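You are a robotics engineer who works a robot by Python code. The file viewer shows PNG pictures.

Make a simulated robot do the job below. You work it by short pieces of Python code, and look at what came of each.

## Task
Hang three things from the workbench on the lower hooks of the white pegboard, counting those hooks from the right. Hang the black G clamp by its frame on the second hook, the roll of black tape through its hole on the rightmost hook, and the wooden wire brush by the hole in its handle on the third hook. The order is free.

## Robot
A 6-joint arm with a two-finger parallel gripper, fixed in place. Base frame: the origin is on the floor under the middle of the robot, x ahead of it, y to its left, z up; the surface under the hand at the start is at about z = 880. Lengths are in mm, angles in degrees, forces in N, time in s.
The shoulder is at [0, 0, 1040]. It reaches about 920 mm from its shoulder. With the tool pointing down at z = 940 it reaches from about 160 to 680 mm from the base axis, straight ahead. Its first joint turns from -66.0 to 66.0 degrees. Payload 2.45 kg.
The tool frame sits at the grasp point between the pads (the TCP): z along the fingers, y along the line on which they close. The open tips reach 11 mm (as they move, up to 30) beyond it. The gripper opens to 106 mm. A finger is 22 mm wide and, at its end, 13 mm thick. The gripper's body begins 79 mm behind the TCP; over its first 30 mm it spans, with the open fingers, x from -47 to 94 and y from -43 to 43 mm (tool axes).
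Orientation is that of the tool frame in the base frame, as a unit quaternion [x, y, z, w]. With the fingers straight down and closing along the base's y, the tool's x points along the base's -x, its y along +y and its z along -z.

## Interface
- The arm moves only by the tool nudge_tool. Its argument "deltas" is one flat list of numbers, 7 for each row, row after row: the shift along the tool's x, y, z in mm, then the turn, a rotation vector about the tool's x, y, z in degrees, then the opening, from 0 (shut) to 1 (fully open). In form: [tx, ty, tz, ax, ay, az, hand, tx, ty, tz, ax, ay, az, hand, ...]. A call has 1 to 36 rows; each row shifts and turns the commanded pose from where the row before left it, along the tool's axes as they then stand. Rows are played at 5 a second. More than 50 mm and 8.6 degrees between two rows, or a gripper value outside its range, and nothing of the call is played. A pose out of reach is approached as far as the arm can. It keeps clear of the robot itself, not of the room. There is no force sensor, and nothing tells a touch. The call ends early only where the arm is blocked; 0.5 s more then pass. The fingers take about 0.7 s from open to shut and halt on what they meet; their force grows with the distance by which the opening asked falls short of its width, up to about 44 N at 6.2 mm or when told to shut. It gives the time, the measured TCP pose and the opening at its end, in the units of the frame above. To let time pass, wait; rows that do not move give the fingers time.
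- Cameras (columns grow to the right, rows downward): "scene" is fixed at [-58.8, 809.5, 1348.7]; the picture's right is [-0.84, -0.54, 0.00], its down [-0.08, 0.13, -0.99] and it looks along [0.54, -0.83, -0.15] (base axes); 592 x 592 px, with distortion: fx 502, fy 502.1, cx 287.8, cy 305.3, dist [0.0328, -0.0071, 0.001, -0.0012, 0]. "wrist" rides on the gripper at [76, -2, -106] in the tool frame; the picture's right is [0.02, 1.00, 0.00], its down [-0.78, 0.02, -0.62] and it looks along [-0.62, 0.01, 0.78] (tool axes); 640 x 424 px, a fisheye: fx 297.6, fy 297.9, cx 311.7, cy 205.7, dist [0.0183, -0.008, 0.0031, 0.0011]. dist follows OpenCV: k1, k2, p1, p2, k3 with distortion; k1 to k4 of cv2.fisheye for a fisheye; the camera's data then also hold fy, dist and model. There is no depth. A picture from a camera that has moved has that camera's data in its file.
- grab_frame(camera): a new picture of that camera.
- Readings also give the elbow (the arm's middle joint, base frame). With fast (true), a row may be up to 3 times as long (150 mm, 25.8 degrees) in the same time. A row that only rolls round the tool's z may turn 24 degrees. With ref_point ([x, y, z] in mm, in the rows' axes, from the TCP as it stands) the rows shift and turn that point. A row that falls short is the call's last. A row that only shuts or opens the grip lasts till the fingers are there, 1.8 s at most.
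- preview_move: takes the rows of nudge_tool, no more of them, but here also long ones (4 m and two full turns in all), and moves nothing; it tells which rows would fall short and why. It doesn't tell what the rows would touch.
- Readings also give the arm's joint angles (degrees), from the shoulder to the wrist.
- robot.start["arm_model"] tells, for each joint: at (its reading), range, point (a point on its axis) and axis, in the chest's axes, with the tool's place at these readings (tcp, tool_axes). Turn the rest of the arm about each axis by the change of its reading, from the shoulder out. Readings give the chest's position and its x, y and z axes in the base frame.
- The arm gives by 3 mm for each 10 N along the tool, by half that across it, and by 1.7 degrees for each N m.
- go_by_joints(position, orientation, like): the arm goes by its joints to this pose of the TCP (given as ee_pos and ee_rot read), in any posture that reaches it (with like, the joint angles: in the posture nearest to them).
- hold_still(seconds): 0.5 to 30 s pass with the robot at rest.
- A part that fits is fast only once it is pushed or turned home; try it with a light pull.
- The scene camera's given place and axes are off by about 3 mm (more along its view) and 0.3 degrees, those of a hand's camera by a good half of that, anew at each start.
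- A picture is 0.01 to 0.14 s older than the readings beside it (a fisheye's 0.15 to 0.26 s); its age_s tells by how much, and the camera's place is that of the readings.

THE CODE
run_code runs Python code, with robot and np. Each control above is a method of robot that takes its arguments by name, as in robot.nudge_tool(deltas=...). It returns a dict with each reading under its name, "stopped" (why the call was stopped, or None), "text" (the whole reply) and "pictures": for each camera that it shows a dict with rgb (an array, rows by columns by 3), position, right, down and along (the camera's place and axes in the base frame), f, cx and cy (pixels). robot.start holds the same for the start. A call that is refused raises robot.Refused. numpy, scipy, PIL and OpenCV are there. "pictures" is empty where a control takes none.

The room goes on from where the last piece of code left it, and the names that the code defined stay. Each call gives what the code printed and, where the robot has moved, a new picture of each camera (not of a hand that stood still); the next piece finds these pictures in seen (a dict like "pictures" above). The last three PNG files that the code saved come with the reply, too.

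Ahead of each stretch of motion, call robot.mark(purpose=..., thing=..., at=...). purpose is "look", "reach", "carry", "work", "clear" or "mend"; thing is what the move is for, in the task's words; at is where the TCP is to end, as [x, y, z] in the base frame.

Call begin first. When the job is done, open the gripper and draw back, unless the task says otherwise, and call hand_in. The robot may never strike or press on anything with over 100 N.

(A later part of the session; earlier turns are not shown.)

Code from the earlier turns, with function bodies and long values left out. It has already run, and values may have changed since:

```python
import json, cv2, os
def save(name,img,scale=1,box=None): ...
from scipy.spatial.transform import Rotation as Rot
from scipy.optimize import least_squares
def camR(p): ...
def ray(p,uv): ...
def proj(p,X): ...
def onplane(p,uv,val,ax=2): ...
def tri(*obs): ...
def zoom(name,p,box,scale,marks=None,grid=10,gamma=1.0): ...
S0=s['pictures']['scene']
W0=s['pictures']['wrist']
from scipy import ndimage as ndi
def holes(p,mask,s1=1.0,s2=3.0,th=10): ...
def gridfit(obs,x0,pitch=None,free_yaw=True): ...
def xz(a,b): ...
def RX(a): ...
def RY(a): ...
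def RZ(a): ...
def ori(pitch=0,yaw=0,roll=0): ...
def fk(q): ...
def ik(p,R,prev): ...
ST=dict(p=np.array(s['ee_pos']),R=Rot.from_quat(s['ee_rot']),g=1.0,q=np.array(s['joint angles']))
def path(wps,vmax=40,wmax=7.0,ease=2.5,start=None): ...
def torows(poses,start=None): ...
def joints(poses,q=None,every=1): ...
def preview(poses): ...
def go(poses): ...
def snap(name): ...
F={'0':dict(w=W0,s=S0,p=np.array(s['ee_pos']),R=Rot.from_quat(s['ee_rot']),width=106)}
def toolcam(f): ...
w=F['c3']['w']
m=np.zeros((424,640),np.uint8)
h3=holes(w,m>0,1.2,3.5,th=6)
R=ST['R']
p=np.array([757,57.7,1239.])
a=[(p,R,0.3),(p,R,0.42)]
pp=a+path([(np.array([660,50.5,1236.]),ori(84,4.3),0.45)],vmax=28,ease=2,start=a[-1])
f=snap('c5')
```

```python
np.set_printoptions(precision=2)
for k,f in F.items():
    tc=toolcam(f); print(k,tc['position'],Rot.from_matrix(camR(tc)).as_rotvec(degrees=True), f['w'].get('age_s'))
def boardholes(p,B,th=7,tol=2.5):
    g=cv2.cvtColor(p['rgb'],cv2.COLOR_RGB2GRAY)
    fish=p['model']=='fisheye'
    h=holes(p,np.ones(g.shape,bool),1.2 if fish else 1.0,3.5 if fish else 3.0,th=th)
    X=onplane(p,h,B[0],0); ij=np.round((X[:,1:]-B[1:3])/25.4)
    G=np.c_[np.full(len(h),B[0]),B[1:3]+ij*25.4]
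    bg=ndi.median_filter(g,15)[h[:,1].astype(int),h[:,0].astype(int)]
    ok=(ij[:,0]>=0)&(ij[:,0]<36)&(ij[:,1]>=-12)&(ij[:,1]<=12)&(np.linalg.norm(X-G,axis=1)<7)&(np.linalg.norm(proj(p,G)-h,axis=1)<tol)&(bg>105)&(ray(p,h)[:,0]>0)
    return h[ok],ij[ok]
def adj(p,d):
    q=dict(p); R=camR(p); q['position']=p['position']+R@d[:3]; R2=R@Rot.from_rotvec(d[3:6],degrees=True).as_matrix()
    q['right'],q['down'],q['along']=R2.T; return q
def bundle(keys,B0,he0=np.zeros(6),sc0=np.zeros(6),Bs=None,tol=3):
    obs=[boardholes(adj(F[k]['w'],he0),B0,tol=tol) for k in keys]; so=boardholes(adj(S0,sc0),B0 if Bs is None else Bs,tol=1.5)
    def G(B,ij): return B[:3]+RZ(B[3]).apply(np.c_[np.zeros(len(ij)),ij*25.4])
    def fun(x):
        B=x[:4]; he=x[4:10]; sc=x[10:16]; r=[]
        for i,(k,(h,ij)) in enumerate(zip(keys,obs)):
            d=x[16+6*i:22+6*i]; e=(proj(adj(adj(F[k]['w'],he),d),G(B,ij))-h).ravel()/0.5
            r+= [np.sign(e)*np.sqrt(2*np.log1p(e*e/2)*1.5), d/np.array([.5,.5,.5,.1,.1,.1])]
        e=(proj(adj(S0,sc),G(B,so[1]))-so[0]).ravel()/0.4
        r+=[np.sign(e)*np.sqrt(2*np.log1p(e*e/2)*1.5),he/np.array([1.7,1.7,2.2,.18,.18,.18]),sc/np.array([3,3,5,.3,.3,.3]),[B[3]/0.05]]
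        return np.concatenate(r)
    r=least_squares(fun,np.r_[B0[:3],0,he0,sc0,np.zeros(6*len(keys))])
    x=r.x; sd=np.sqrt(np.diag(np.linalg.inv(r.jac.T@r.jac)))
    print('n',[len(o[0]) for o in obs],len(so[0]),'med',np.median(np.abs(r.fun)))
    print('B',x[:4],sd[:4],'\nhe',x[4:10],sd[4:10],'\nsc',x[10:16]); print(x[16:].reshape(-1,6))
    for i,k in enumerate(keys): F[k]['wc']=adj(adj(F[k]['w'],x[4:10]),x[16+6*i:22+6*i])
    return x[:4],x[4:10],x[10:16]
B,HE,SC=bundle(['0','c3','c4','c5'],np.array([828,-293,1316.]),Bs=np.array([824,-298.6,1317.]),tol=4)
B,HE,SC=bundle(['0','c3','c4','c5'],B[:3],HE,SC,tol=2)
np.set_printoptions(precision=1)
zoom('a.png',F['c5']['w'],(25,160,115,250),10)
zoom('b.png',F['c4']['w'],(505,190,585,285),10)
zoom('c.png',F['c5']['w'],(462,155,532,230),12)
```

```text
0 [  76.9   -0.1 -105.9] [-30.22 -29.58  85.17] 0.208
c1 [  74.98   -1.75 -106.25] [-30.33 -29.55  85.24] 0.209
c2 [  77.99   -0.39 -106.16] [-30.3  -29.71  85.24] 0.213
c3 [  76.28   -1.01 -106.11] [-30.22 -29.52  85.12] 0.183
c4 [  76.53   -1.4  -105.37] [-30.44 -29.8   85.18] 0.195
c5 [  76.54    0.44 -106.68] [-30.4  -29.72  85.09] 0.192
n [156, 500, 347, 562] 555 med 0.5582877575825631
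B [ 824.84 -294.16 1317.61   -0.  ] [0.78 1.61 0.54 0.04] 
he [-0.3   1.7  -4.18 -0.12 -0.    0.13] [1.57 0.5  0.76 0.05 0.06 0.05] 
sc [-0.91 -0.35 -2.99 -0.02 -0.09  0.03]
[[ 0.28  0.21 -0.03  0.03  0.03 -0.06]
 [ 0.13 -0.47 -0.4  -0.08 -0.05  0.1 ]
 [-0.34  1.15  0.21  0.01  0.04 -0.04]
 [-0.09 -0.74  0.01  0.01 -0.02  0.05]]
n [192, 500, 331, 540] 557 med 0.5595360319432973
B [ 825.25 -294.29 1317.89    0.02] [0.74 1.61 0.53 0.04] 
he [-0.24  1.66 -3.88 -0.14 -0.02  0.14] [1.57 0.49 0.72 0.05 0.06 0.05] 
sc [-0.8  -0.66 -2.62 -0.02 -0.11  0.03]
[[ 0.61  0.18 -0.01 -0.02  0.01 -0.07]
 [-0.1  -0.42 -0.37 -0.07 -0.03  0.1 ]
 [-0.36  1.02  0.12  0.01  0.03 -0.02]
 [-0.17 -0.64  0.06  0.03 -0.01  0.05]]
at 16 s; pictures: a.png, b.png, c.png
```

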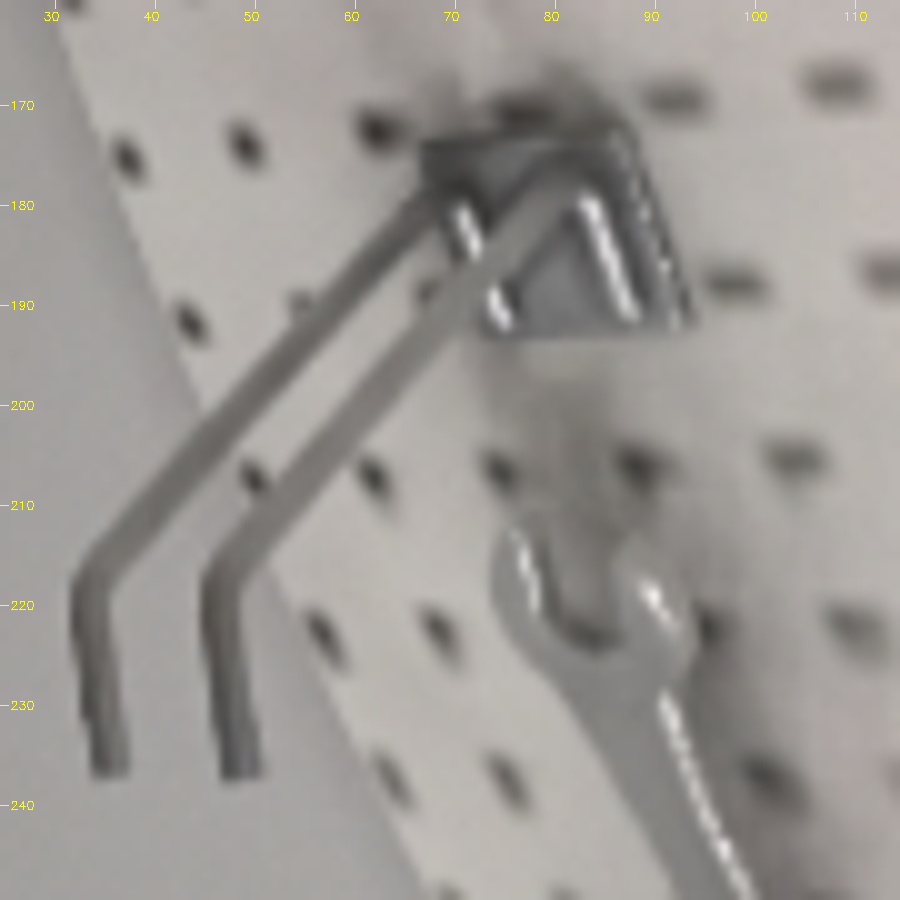

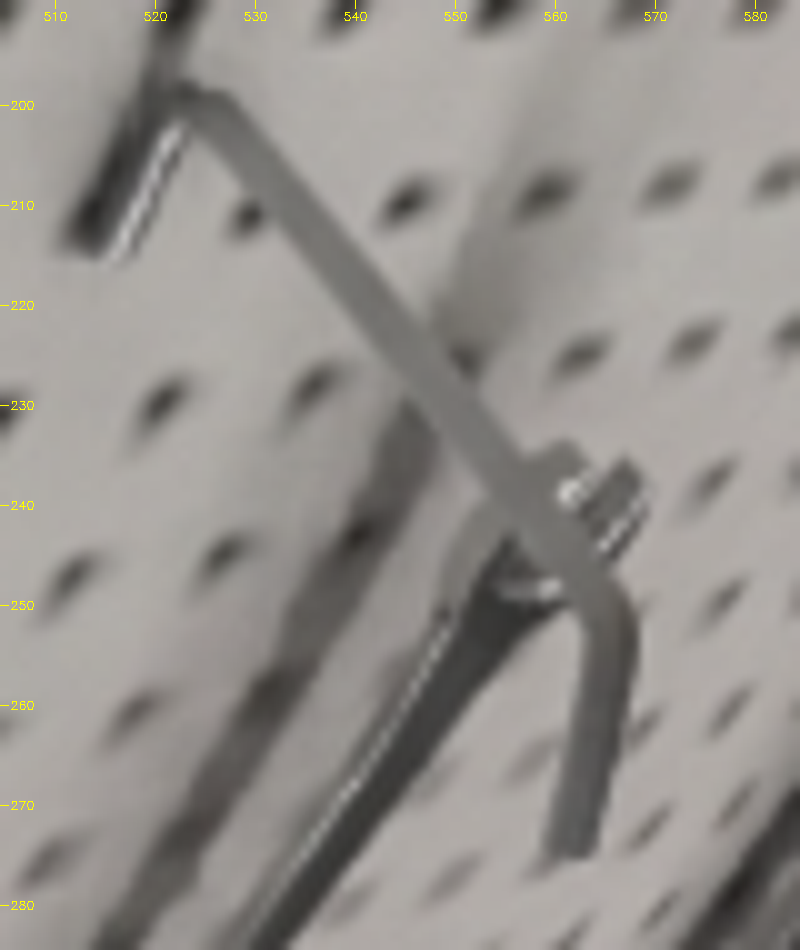

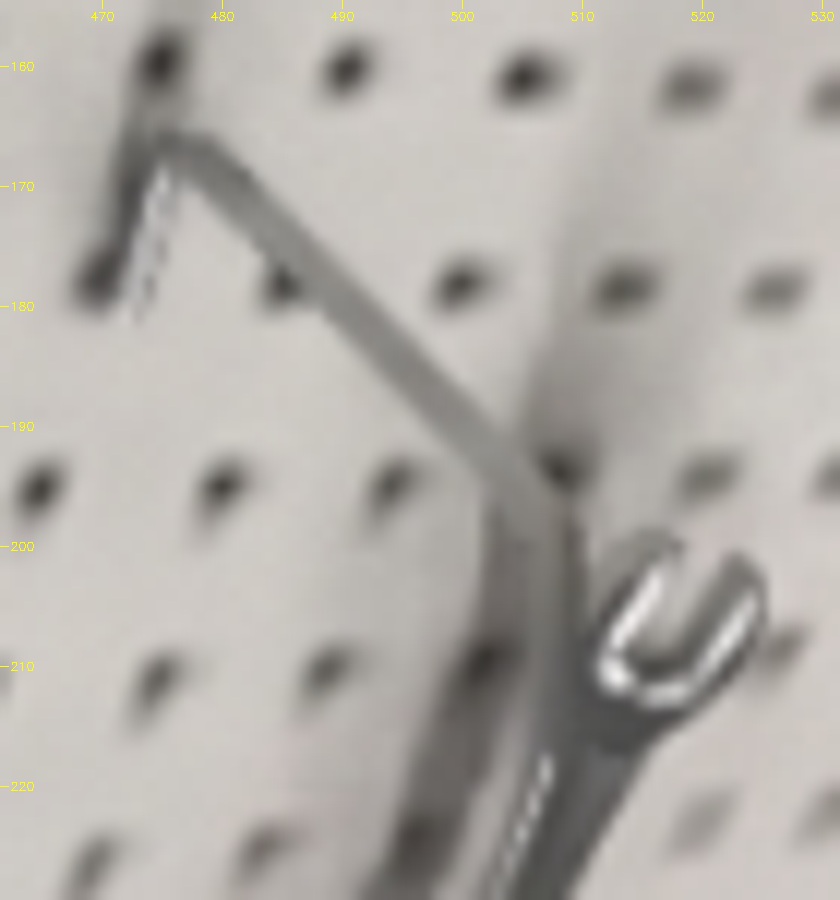

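```python
Sc=adj(S0,SC); w3,w4,w5=[F[k]['wc'] for k in('c3','c4','c5')]
print('1a tip',tri((Sc,(244.4,240.4)),(w3,(40.8,198.3)),(w5,(48.7,237))))
print('1b tip',tri((Sc,(249.8,240.3)),(w3,(27.5,199.3)),(w5,(35.7,237))))
print('1a bend',tri((Sc,(242.2,247.7)),(w3,(39.5,177.8)),(w5,(46.2,217))))
print('1b bend',tri((Sc,(247.5,247.4)),(w3,(26.3,179)),(w5,(33.3,217.3))))
print('1a base',tri((Sc,(218,249.2)),(w3,(78.7,141.5)),(w5,(81.5,176.5))))
print('3 tip',tri((Sc,(74.5,245.8)),(w4,(561.3,275))))
print('3 bend',tri((Sc,(72.3,256)),(w4,(566,251)),(w3,(517.5,158.5)),(w5,(508,196))))
print('3 base',tri((Sc,(49.2,257.6)),(w4,(524,199.5)),(w3,(482,131)),(w5,(476.3,166.5))))
print('cols',B[1]+25.4*np.array([2,3,13,22]))
print('dia', np.linalg.norm(w4['position']-[750,264,1310])*np.linalg.norm(ray(w4,(560.8,266))-ray(w4,(565.8,267))))
w1=adj(F['c1']['w'],HE)
print('tape',tri((w1,(363.3,269.2)),(Sc,(159.3,433))))
print(onplane(w1,[(347.7,271),(379.3,267),(365,260),(362,279.3)],899), 'out',onplane(w1,[(337.3,272),(361,286.2)],899))
tc0=toolcam(F['0']); print('tips',onplane(adj(tc0,HE),[(199.5,160.5),(423.5,164.5)],11,0),onplane(tc0,[(199.5,160.5),(423.5,164.5)],11,0))
zoom('a.png',W0,(160,150,220,240),10); zoom('b.png',W0,(405,150,465,240),10)
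```

```text
1a tip (array([ 734.2, -210.1, 1322.1]), [array([-0.1,  0. ]), array([-0.1,  0.2]), array([-0.1, -0. ])])
1b tip (array([ 733.5, -231.8, 1321.9]), [array([-0.1,  0. ]), array([0. , 0.3]), array([-0.2, -0.1])])
1a bend (array([ 742.4, -209.7, 1303.5]), [array([-0.4,  0. ]), array([-0.5,  0.1]), array([-0.4,  0.4])])
1b bend (array([ 742.9, -232.5, 1303.6]), [array([-0.4,  0. ]), array([-0.4,  0.4]), array([-0.5,  0.2])])
1a base (array([ 820.7, -208.3, 1298.2]), [array([ 0., -0.]), array([-0.2, -0.1]), array([0.3, 0.1])])
3 tip (array([ 741.7,  264.8, 1320.7]), [array([-0. ,  0.1]), array([-0.1,  0.2])])
3 bend (array([ 751.1,  264.5, 1301.4]), [array([-0.2,  0.7]), array([-0. , -0.5]), array([-0.5, -0.4]), array([-0.,  2.])])
3 base (array([ 819.4,  264.4, 1298.4]), [array([ 0.2, -0.4]), array([-0.2, -0.2]), array([ 0.6, -0.2]), array([-0.1, -0.2])])
cols [-243.5 -218.1   35.9  264.5]
dia 4.63157668580933
tape (array([767.3,  65.7, 898.3]), [array([-0. , -0.2]), array([-0.1, -0.1])])
[[769.6  49.  899. ]
 [763.7  82.6 899. ]
 [751.9  65.3 899. ]
 [784.7  66.7 899. ]] out [[771.2  38.  899. ]
 [797.9  67.4 899. ]]
tips [[ 11.  -51.8   7.5]
 [ 11.   54.1   7. ]] [[ 11.  -50.9  10. ]
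 [ 11.   53.8  10.1]]
at 16 s; pictures: a.png, b.png
```

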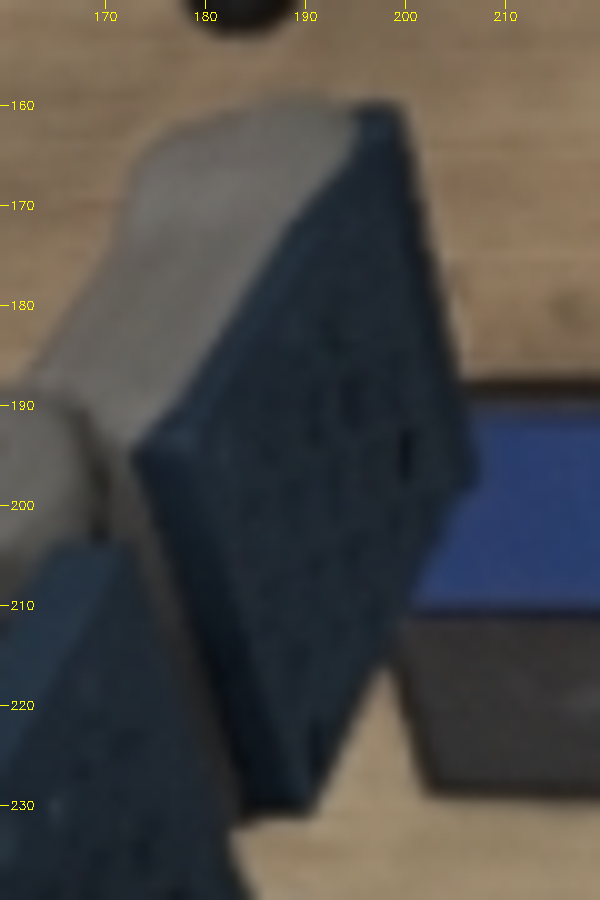

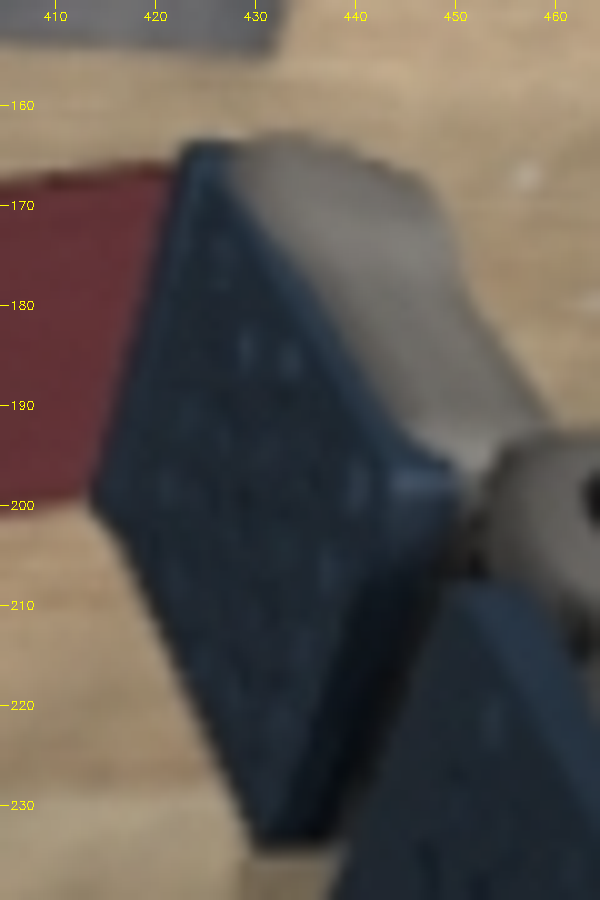

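```python
robot.mark(purpose='reach',thing='roll of black tape',at=[760,66,908])
Rt=ori(35,0); Tg=np.array([760,65.5,908.]); ax=Rt.apply([0,0,1])
pp=path([(np.array([658,58,1110.]),ori(58,2),0.65),(Tg-ax*115,Rt,0.78),(Tg-ax*55,Rt,0.78)],vmax=36)
print(len(pp)); print(joints(pp)[::2])
go(pp); f=snap('t1')
zoom('a.png',f['w'],(190,60,440,260),5,grid=20)
zoom('b.png',f['s'],(120,320,280,460),7)
```

```text
12
[[ -4.6  11.6   0.  107.7  -3.3   7.3   3.3]
 [ -5.4  13.6   0.  109.4  -6.6  17.5   7. ]
 [ -6.2  18.    0.  111.3  -7.   30.3   8.1]
 [ -6.8  26.3   0.  112.   -6.1  42.9   8.4]
 [ -6.7  39.2   0.  109.5  -4.7  55.3   8.1]
 [ -6.4  47.7   0.  111.9  -4.4  55.2   7.7]]
t 18.6 pos [727.1, 67.7, 952.5] err [-1.4  2.2 -0.6] [-0.  -0.2  0.1] w 82.4 q [-6.4, 48.7, 0.0, 112.1, -4.4, 55.1, 7.7] stopped None
at 19 s; pictures: scene, wrist, a.png, b.png
```

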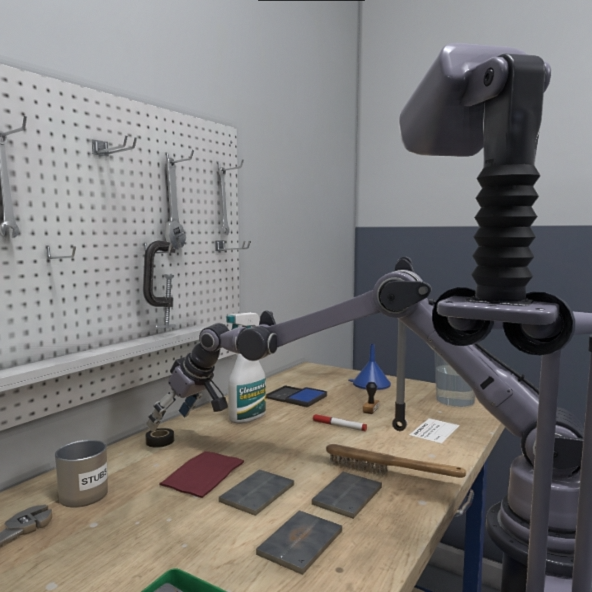

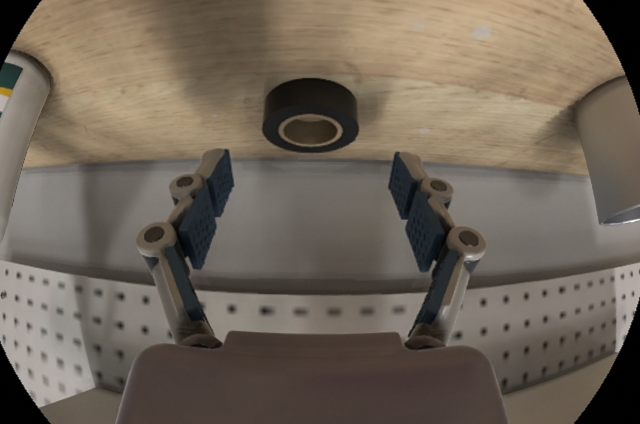

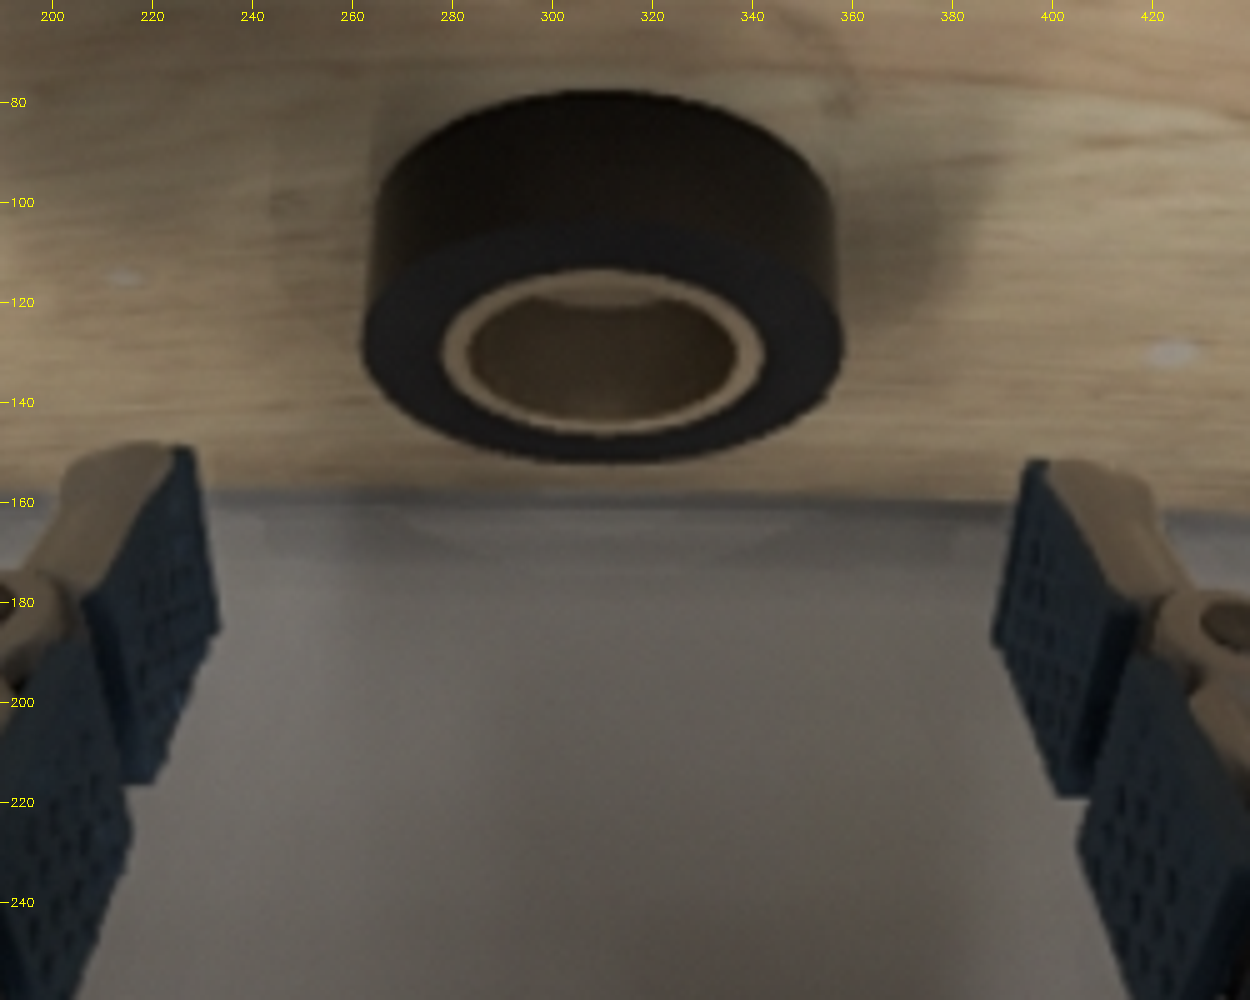

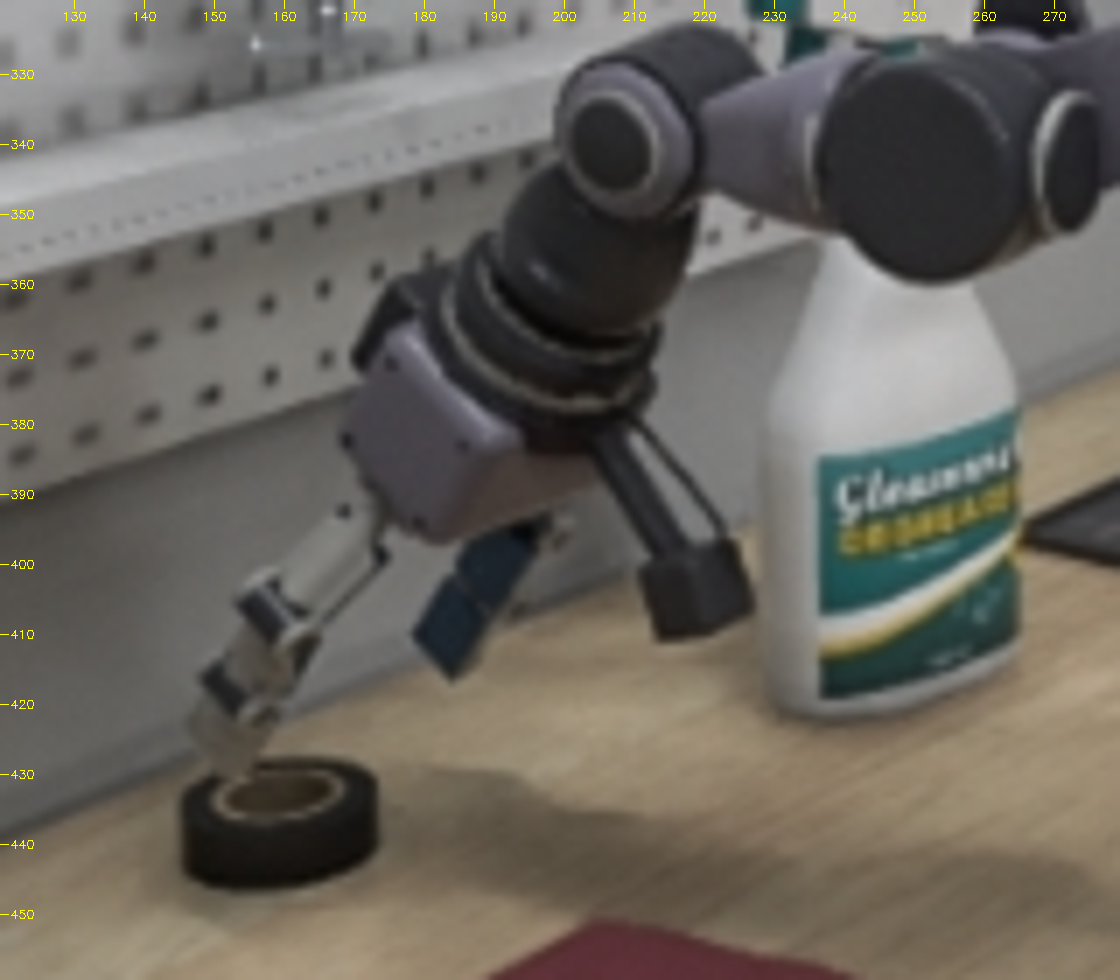

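```python
wt=adj(F['t1']['w'],HE)
print(tri((wt,(310.3,130.7)),(Sc,(159.3,433)),(w1,(363.3,269.2))))
for z in (897,899,901):
    I=onplane(wt,[(283.3,130.3),(337.3,131),(310,116.5),(310,144.3)],z); O=onplane(wt,[(262,128.5),(358.4,129.5),(310,152.3)],z)
    print(z,'inner',I[1,1]-I[0,1],I[3,0]-I[2,0],I[2:].mean(0),I[:2].mean(0),'outer',O[1,1]-O[0,1],O[2])
print('bottom front',onplane(wt,(310,77.5),880),onplane(wt,(310,120.8),880))
print(onplane(adj(toolcam(F['t1']),HE),[(228,149),(395,151.5)],11,0))
```

```text
(array([766.8,  66.6, 898.9]), [array([-1.9, -0.9]), array([-0.2, -0.2]), array([ 0.9, -0.1])])
897 inner 35.749808645358826 36.4573315911573 [772.2  67.6 897. ] [770.8  67.8 897. ] outer 63.39033018307173 [803.4  68.1 897. ]
899 inner 35.04533379782137 35.73891451180771 [768.8  67.6 899. ] [767.5  67.8 899. ] outer 62.14117963141233 [799.4  68.  899. ]
901 inner 34.34085895028393 35.02049743245823 [765.4  67.6 901. ] [764.1  67.8 901. ] outer 60.89202907975293 [795.4  68.  901. ]
bottom front [737.   66.9 880. ] [785.5  67.6 880. ]
[[ 11.  -40.3  15.9]
 [ 11.   41.6  16.2]]
at 19 s; pictures: none, as the robot has not moved
```

```python
Tg=np.array([762.5,66,907.5])
pp=path([(Tg,Rt,0.78)],vmax=22,ease=2)
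go(pp+[(Tg,Rt,0.0)]); f=snap('t2')
zoom('a.png',f['w'],(190,90,440,260),5,grid=20)
zoom('b.png',f['s'],(120,360,240,460),8)
```

```text
t 21.0 pos [761.8, 67.5, 907.1] err [-0.7  1.5 -0.4] [-0.  -0.2  0.1] w 60.3 q [-6.1, 59.0, 0.0, 111.9, -4.2, 55.0, 7.4] stopped None
at 21 s; pictures: scene, wrist, a.png, b.png
```

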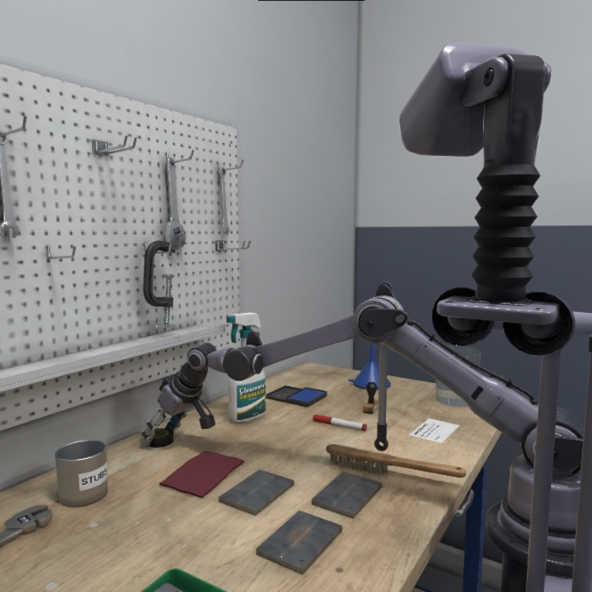

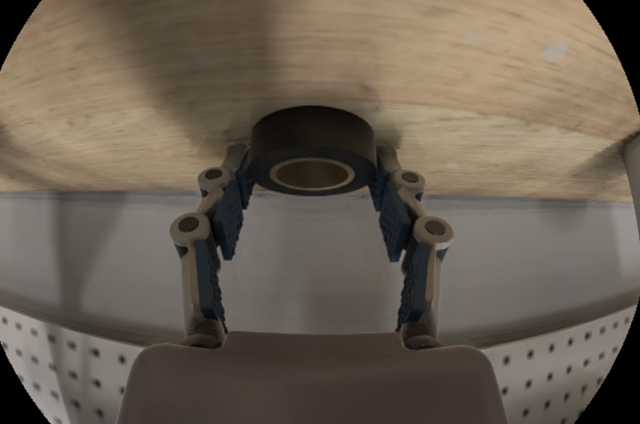

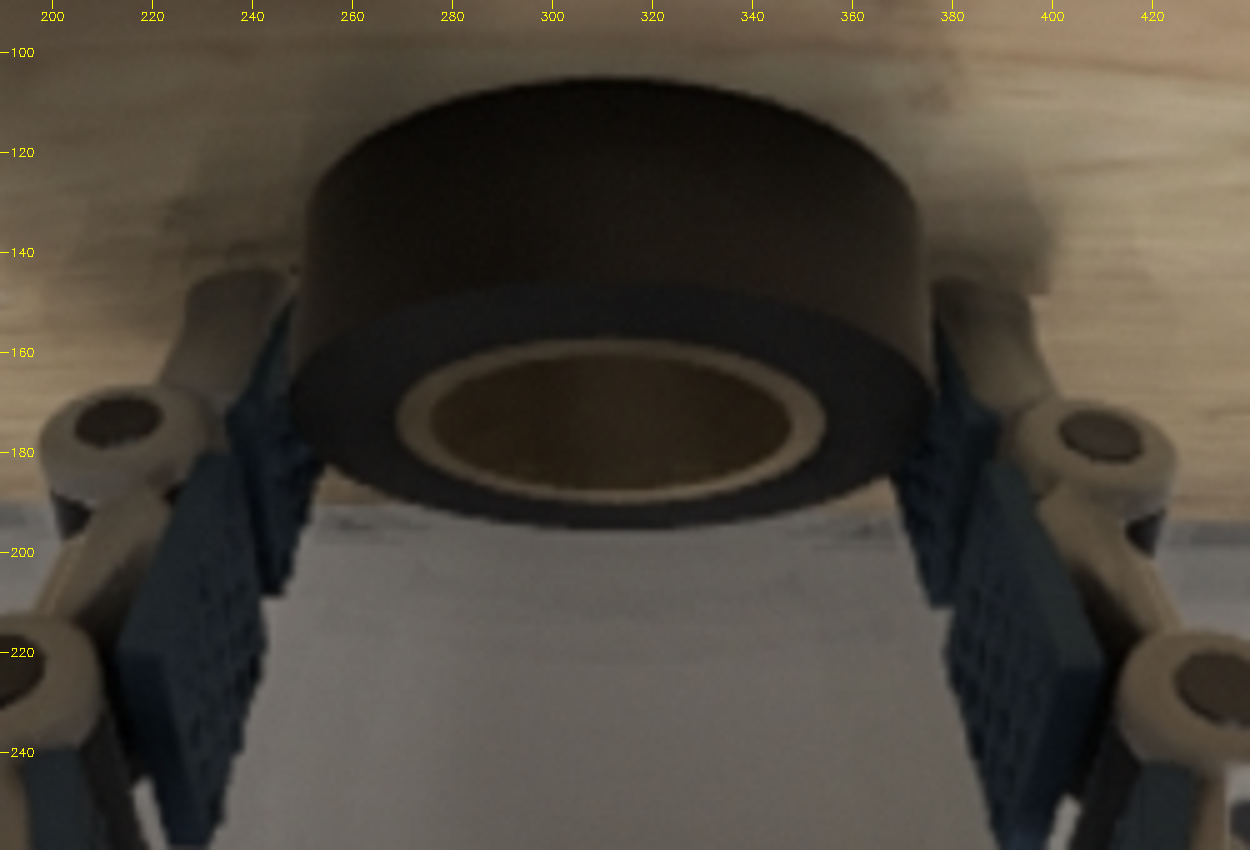

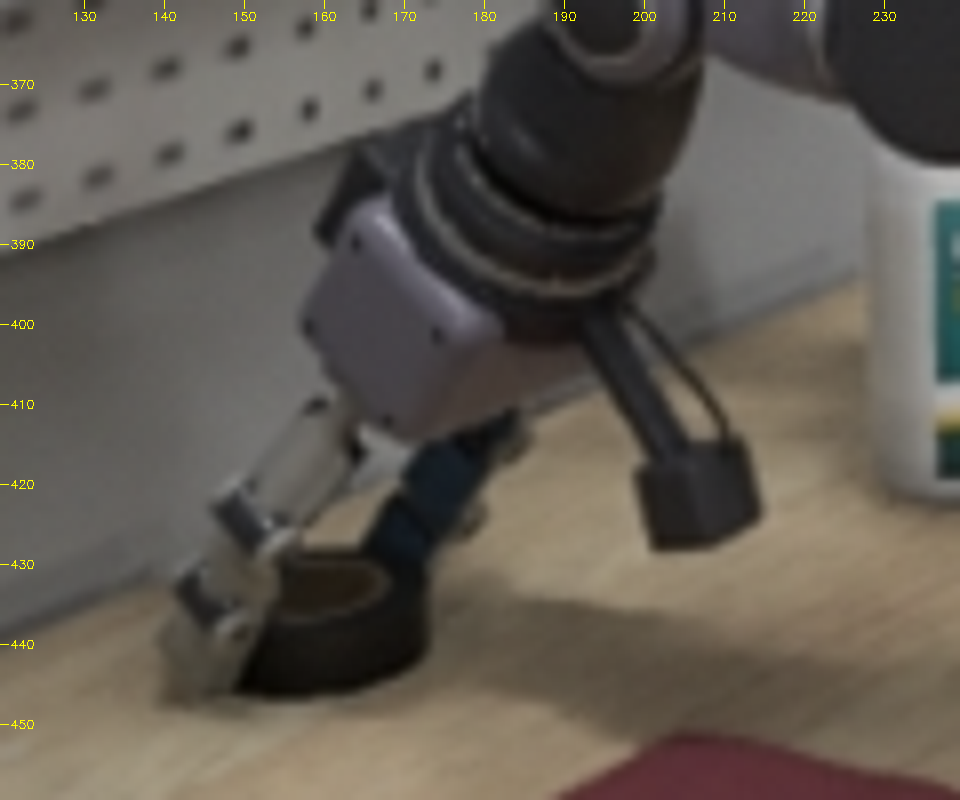

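```python
robot.mark(purpose='carry',thing='roll of black tape',at=[757,-221,1295])
TC=np.array([5.5,0,17.8])
def tapepose(c,e,g=0):
    R=ori(125-e,0); return (np.array(c,float)-R.apply(TC),R,g)
pre=tapepose([710,-221.5,1351],50)
pp=path([(Tg+[-10,0,22],Rt,0),(Tg-ax*120,ori(37),0),(np.array([645,55,1130.]),ori(52),0),(np.array([640,-10,1275.]),ori(65),0),(np.array([660,-150,1345.]),ori(72),0),pre],vmax=38)
print(len(pp)); print(joints(pp)[::2])
go(pp); f=snap('t3')
zoom('a.png',f['w'],(230,50,400,210),7,grid=10)
zoom('b.png',f['s'],(200,190,300,270),10)
```

```text
20
[[ -6.   58.2   0.  111.4  -4.2  55.2   7.4]
 [ -6.4  47.3   0.  111.4  -4.6  54.4   7.9]
 [ -7.   33.9   0.  110.4  -5.7  51.    9. ]
 [ -7.1  21.6   0.  107.3  -7.7  43.   10.5]
 [ -6.   14.2   0.   99.7  -8.4  35.5  10.3]
 [ -2.5  10.3   0.   90.6  -4.5  29.5   5.1]
 [  3.6   8.9   0.   83.4   8.2  24.   -8.9]
 [ 12.   12.    0.   78.1  29.   23.7 -31.2]
 [ 19.9  18.7   0.   73.8  47.3  26.2 -50.4]
 [ 24.4  28.9   0.   68.4  56.6  28.6 -59.9]]
t 25.4 pos [692.0, -220.5, 1360.9] err [-2.2  1.  -0. ] [ 0.1 -0.   0.1] w 60.3 q [25.0, 30.1, 0.0, 67.9, 57.9, 29.0, -61.1] stopped None
at 25 s; pictures: scene, wrist, a.png, b.png
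```

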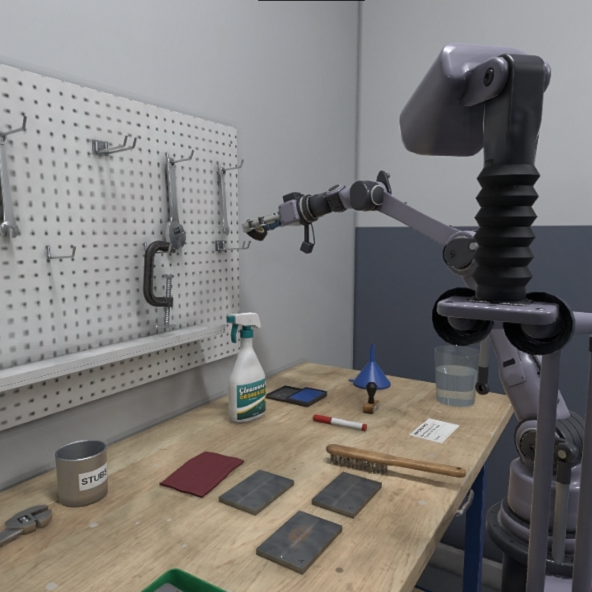

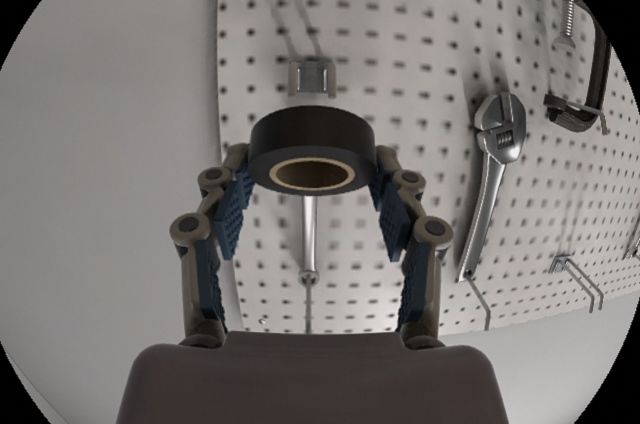

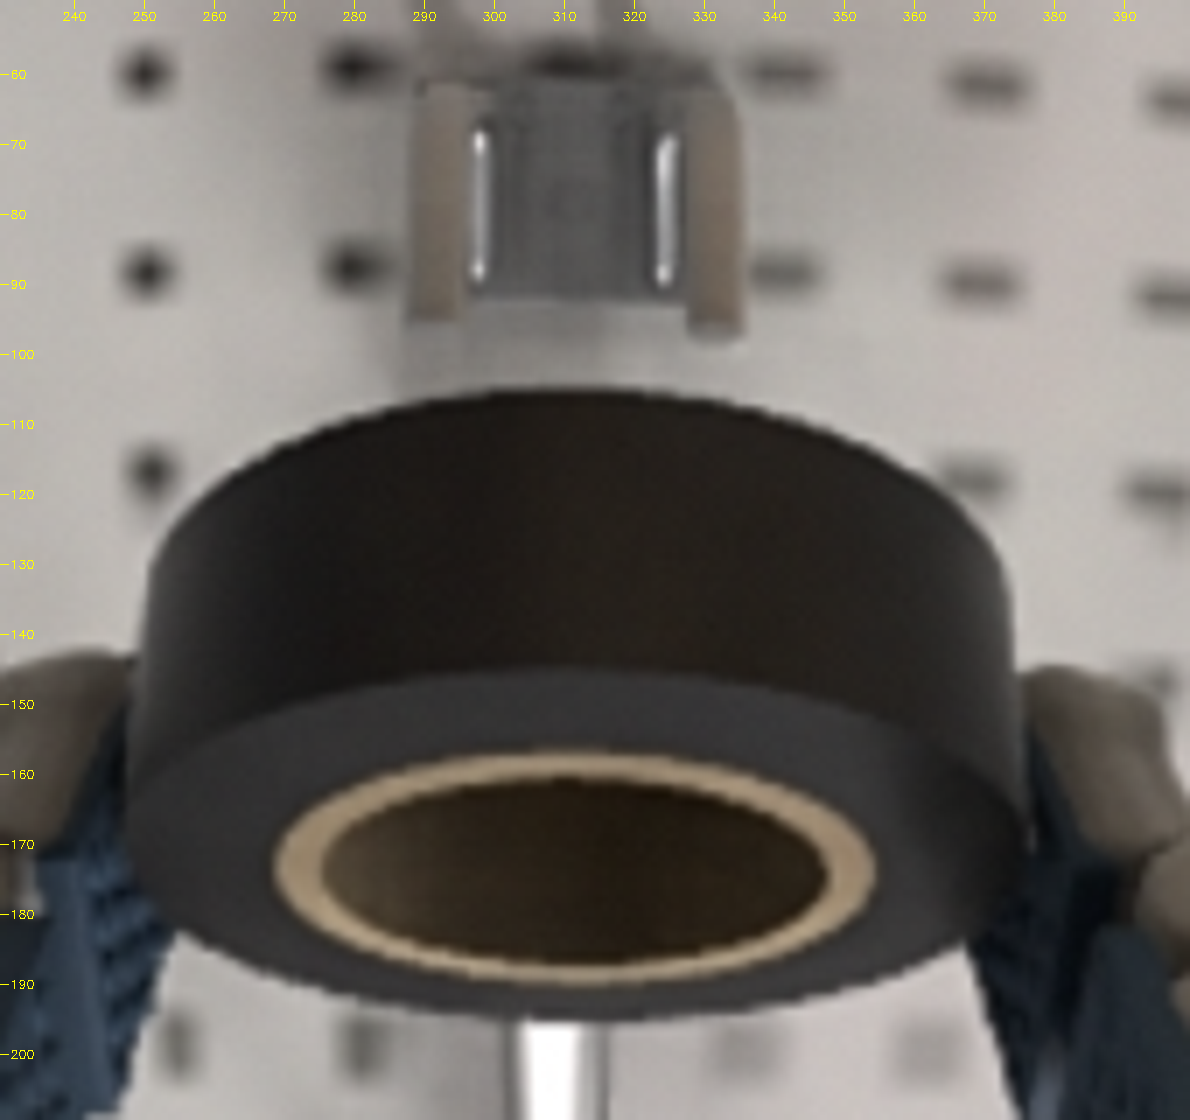

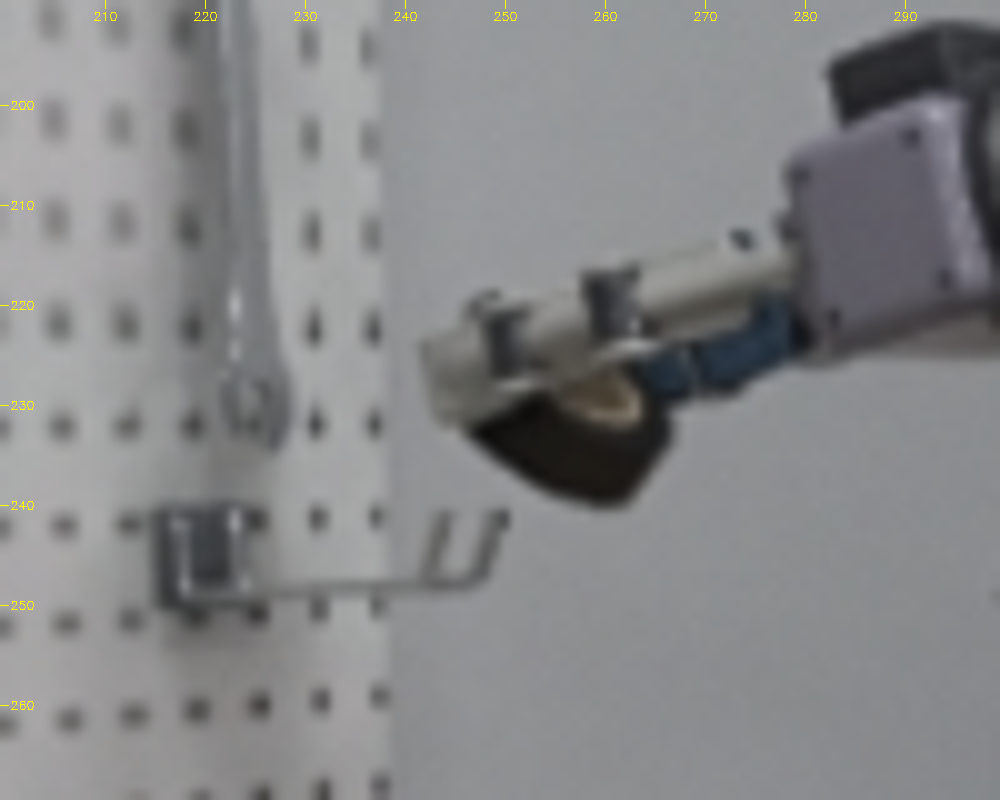

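```python
np.set_printoptions(precision=2)
B,HE,SC=bundle(['0','c3','c4','c5','t3'],B[:3],HE,SC,tol=3)
np.set_printoptions(precision=1)
Sc=adj(S0,SC); w3,w4,w5,wt=[F[k]['wc'] for k in('c3','c4','c5','t3')]
Ta=tri((Sc,(244.4,240.4)),(w3,(40.8,198.3)),(w5,(48.7,237)),(wt,(331.7,96.8))); Tb=tri((Sc,(249.8,240.3)),(w3,(27.5,199.3)),(w5,(35.7,237)),(wt,(291.5,95)))
print(Ta,Tb)
# tape circles in the wrist picture: centre from known diameter
def circ(c,n,r,N=72):
    n=np.array(n,float); u=np.cross(n,[0,1,0]); u/=np.linalg.norm(u); v=np.cross(n,u); a=np.linspace(0,2*np.pi,N,endpoint=False)
    return c+r*(np.cos(a)[:,None]*u+np.sin(a)[:,None]*v)
def dist2curve(P,C):
    A=C; Bn=np.roll(C,-1,0); d=Bn-A; out=[]
    for p in np.array(P,float):
        t=np.clip(((p-A)*d).sum(1)/(d*d).sum(1),0,1); out.append(np.min(np.linalg.norm(A+t[:,None]*d-p,axis=1)))
    return np.array(out)
def ft(x):
    c=x[:3]; e=np.radians(x[3]); n=np.array([-np.cos(e),0,np.sin(e)])
    return np.r_[dist2curve([(275.3,174),(347.5,174.7),(311,160.3),(311,187.2)],proj(wt,circ(c+9.5*n,n,x[4]))),
      dist2curve([(247.5,168),(376.5,169),(311,195.5),(311,145)],proj(wt,circ(c+9.5*n,n,30.5))),dist2curve([(311,104.8)],proj(wt,circ(c-9.5*n,n,30.5)))]
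r=least_squares(ft,[709,-221,1351,50,17]); print(r.x,r.fun)
c=r.x[:3]; e=np.radians(r.x[3]); n=np.array([-np.cos(e),0,np.sin(e)])
zoom('b.png',F['t3']['s'],(230,210,280,255),16,marks=proj(Sc,np.r_[circ(c-9.5*n,n,30.5,36),circ(c+9.5*n,n,30.5,36)]))
def hookpts(T,K,Bs,step=0.5):
    a=np.linspace(T,K,int(np.linalg.norm(np.subtract(T,K))/step)); b=np.linspace(K,Bs,int(np.linalg.norm(np.subtract(Bs,K))/step)); return np.r_[a,b]
H1=hookpts([734,1322],[742.7,1303.5],[821,1298])
def play(c,e,H,th):
    n=np.array([-np.cos(np.radians(e)),np.sin(np.radians(e))]); u=np.array([n[1],-n[0]])
    d=H-c; m=np.abs(d@n)<=th/2
    return (round(float((d[m]@u).min()),1),round(float((d[m]@u).max()),1)) if m.any() else None
for c_,e in (((728,1329),50),((735,1318),48),((742,1309),40),((750,1303),32),((762,1301),24),((778,1299),20),((778,1293),20)): print(c_,e,play(np.array(c_),e,H1,21))
```

```text
n [194, 522, 362, 572, 273] 559 med 0.5983564033123819
B [ 824.84 -294.71 1317.62    0.01] [0.72 1.6  0.52 0.04] 
he [-0.23  1.75 -4.38 -0.09 -0.01  0.16] [1.56 0.48 0.71 0.05 0.05 0.04] 
sc [-0.37 -0.41 -2.44 -0.02 -0.1   0.03]
[[ 0.55  0.11 -0.   -0.02 -0.02 -0.08]
 [-0.36 -0.53 -0.42 -0.12 -0.05  0.08]
 [-0.75  0.98  0.11 -0.04  0.02 -0.04]
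 [-0.54 -0.79 -0.01 -0.02 -0.02  0.03]
 [ 1.07  0.38  0.1   0.17  0.06  0.06]]
(array([ 732.1, -208.3, 1321. ]), [array([-0.1,  0.4]), array([0.1, 0.4]), array([0.1, 0.4]), array([-0.7,  0.3])]) (array([ 731.6, -230.2, 1320.8]), [array([-0.1,  0.4]), array([0.1, 0.3]), array([-0.1,  0.1]), array([-0.4,  1.2])])
[ 705.6 -218.6 1349.1   50.5   17.1] [0.3 0.2 0.1 0.3 0.2 0.4 0.1 0.3 0.3]
(728, 1329) 50 (-0.2, 0.1)
(735, 1318) 48 (-2.3, 1.9)
(742, 1309) 40 (-3.8, 2.8)
(750, 1303) 32 (-3.4, 5.3)
(762, 1301) 24 (-2.5, 5.0)
(778, 1299) 20 (-0.9, 5.0)
(778, 1293) 20 (5.3, 11.3)
at 25 s; pictures: b.png
```

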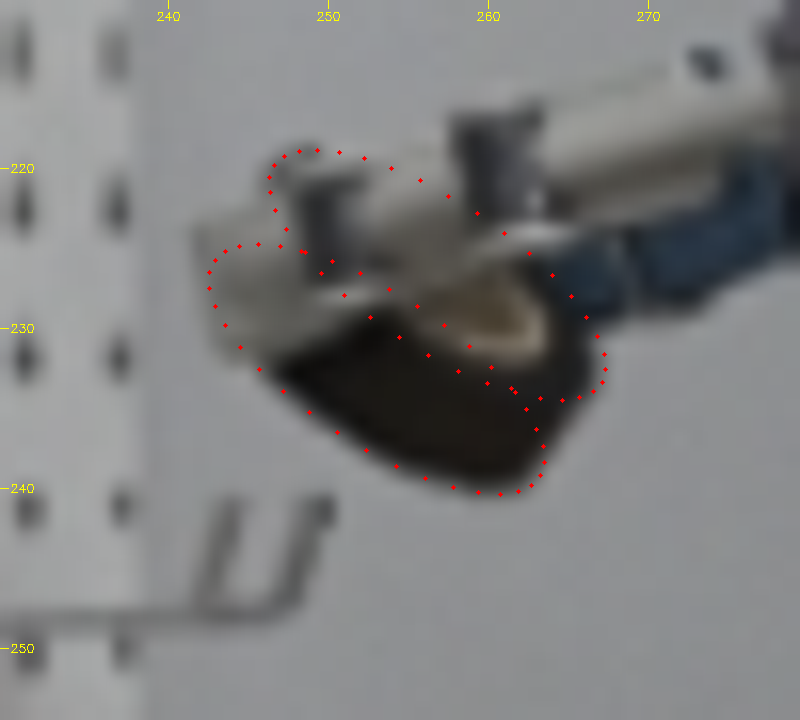

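```python
off=np.array([1.8,0,0.9]); y=-222.1
wp=[tapepose(np.array([cx,y,cz])+off,e) for (cx,cz),e in (((727,1330),50),((735,1318),48),((742,1309),40),((750,1303.5),32),((762,1301.5),24),((775,1299),20),((778,1294.8),20))]
pp=path(wp,vmax=10,wmax=4,ease=2); print(len(pp)); print(joints(pp)[[0,len(pp)//2,-1]])
go(pp); f=snap('t4')
zoom('a.png',f['w'],(200,80,420,280),5,grid=20)
zoom('b.png',f['s'],(200,210,310,330),8)
```

```text
15
[[  24.8   30.8    0.    67.7   57.5   28.8  -60.8]
 [  23.8   31.1    0.    85.4   80.5   24.1  -81.3]
 [  22.2   40.1    0.    98.2  125.3   26.6 -122.4]]
t 28.8 pos [760.1, -219.6, 1296.4] err [-1.1  2.5 -0. ] [ 0.  -0.4  0.3] w 60.3 q [22.1, 39.8, 0.0, 98.4, 125.7, 26.9, -122.7] stopped None
at 29 s; pictures: scene, wrist, a.png, b.png
```

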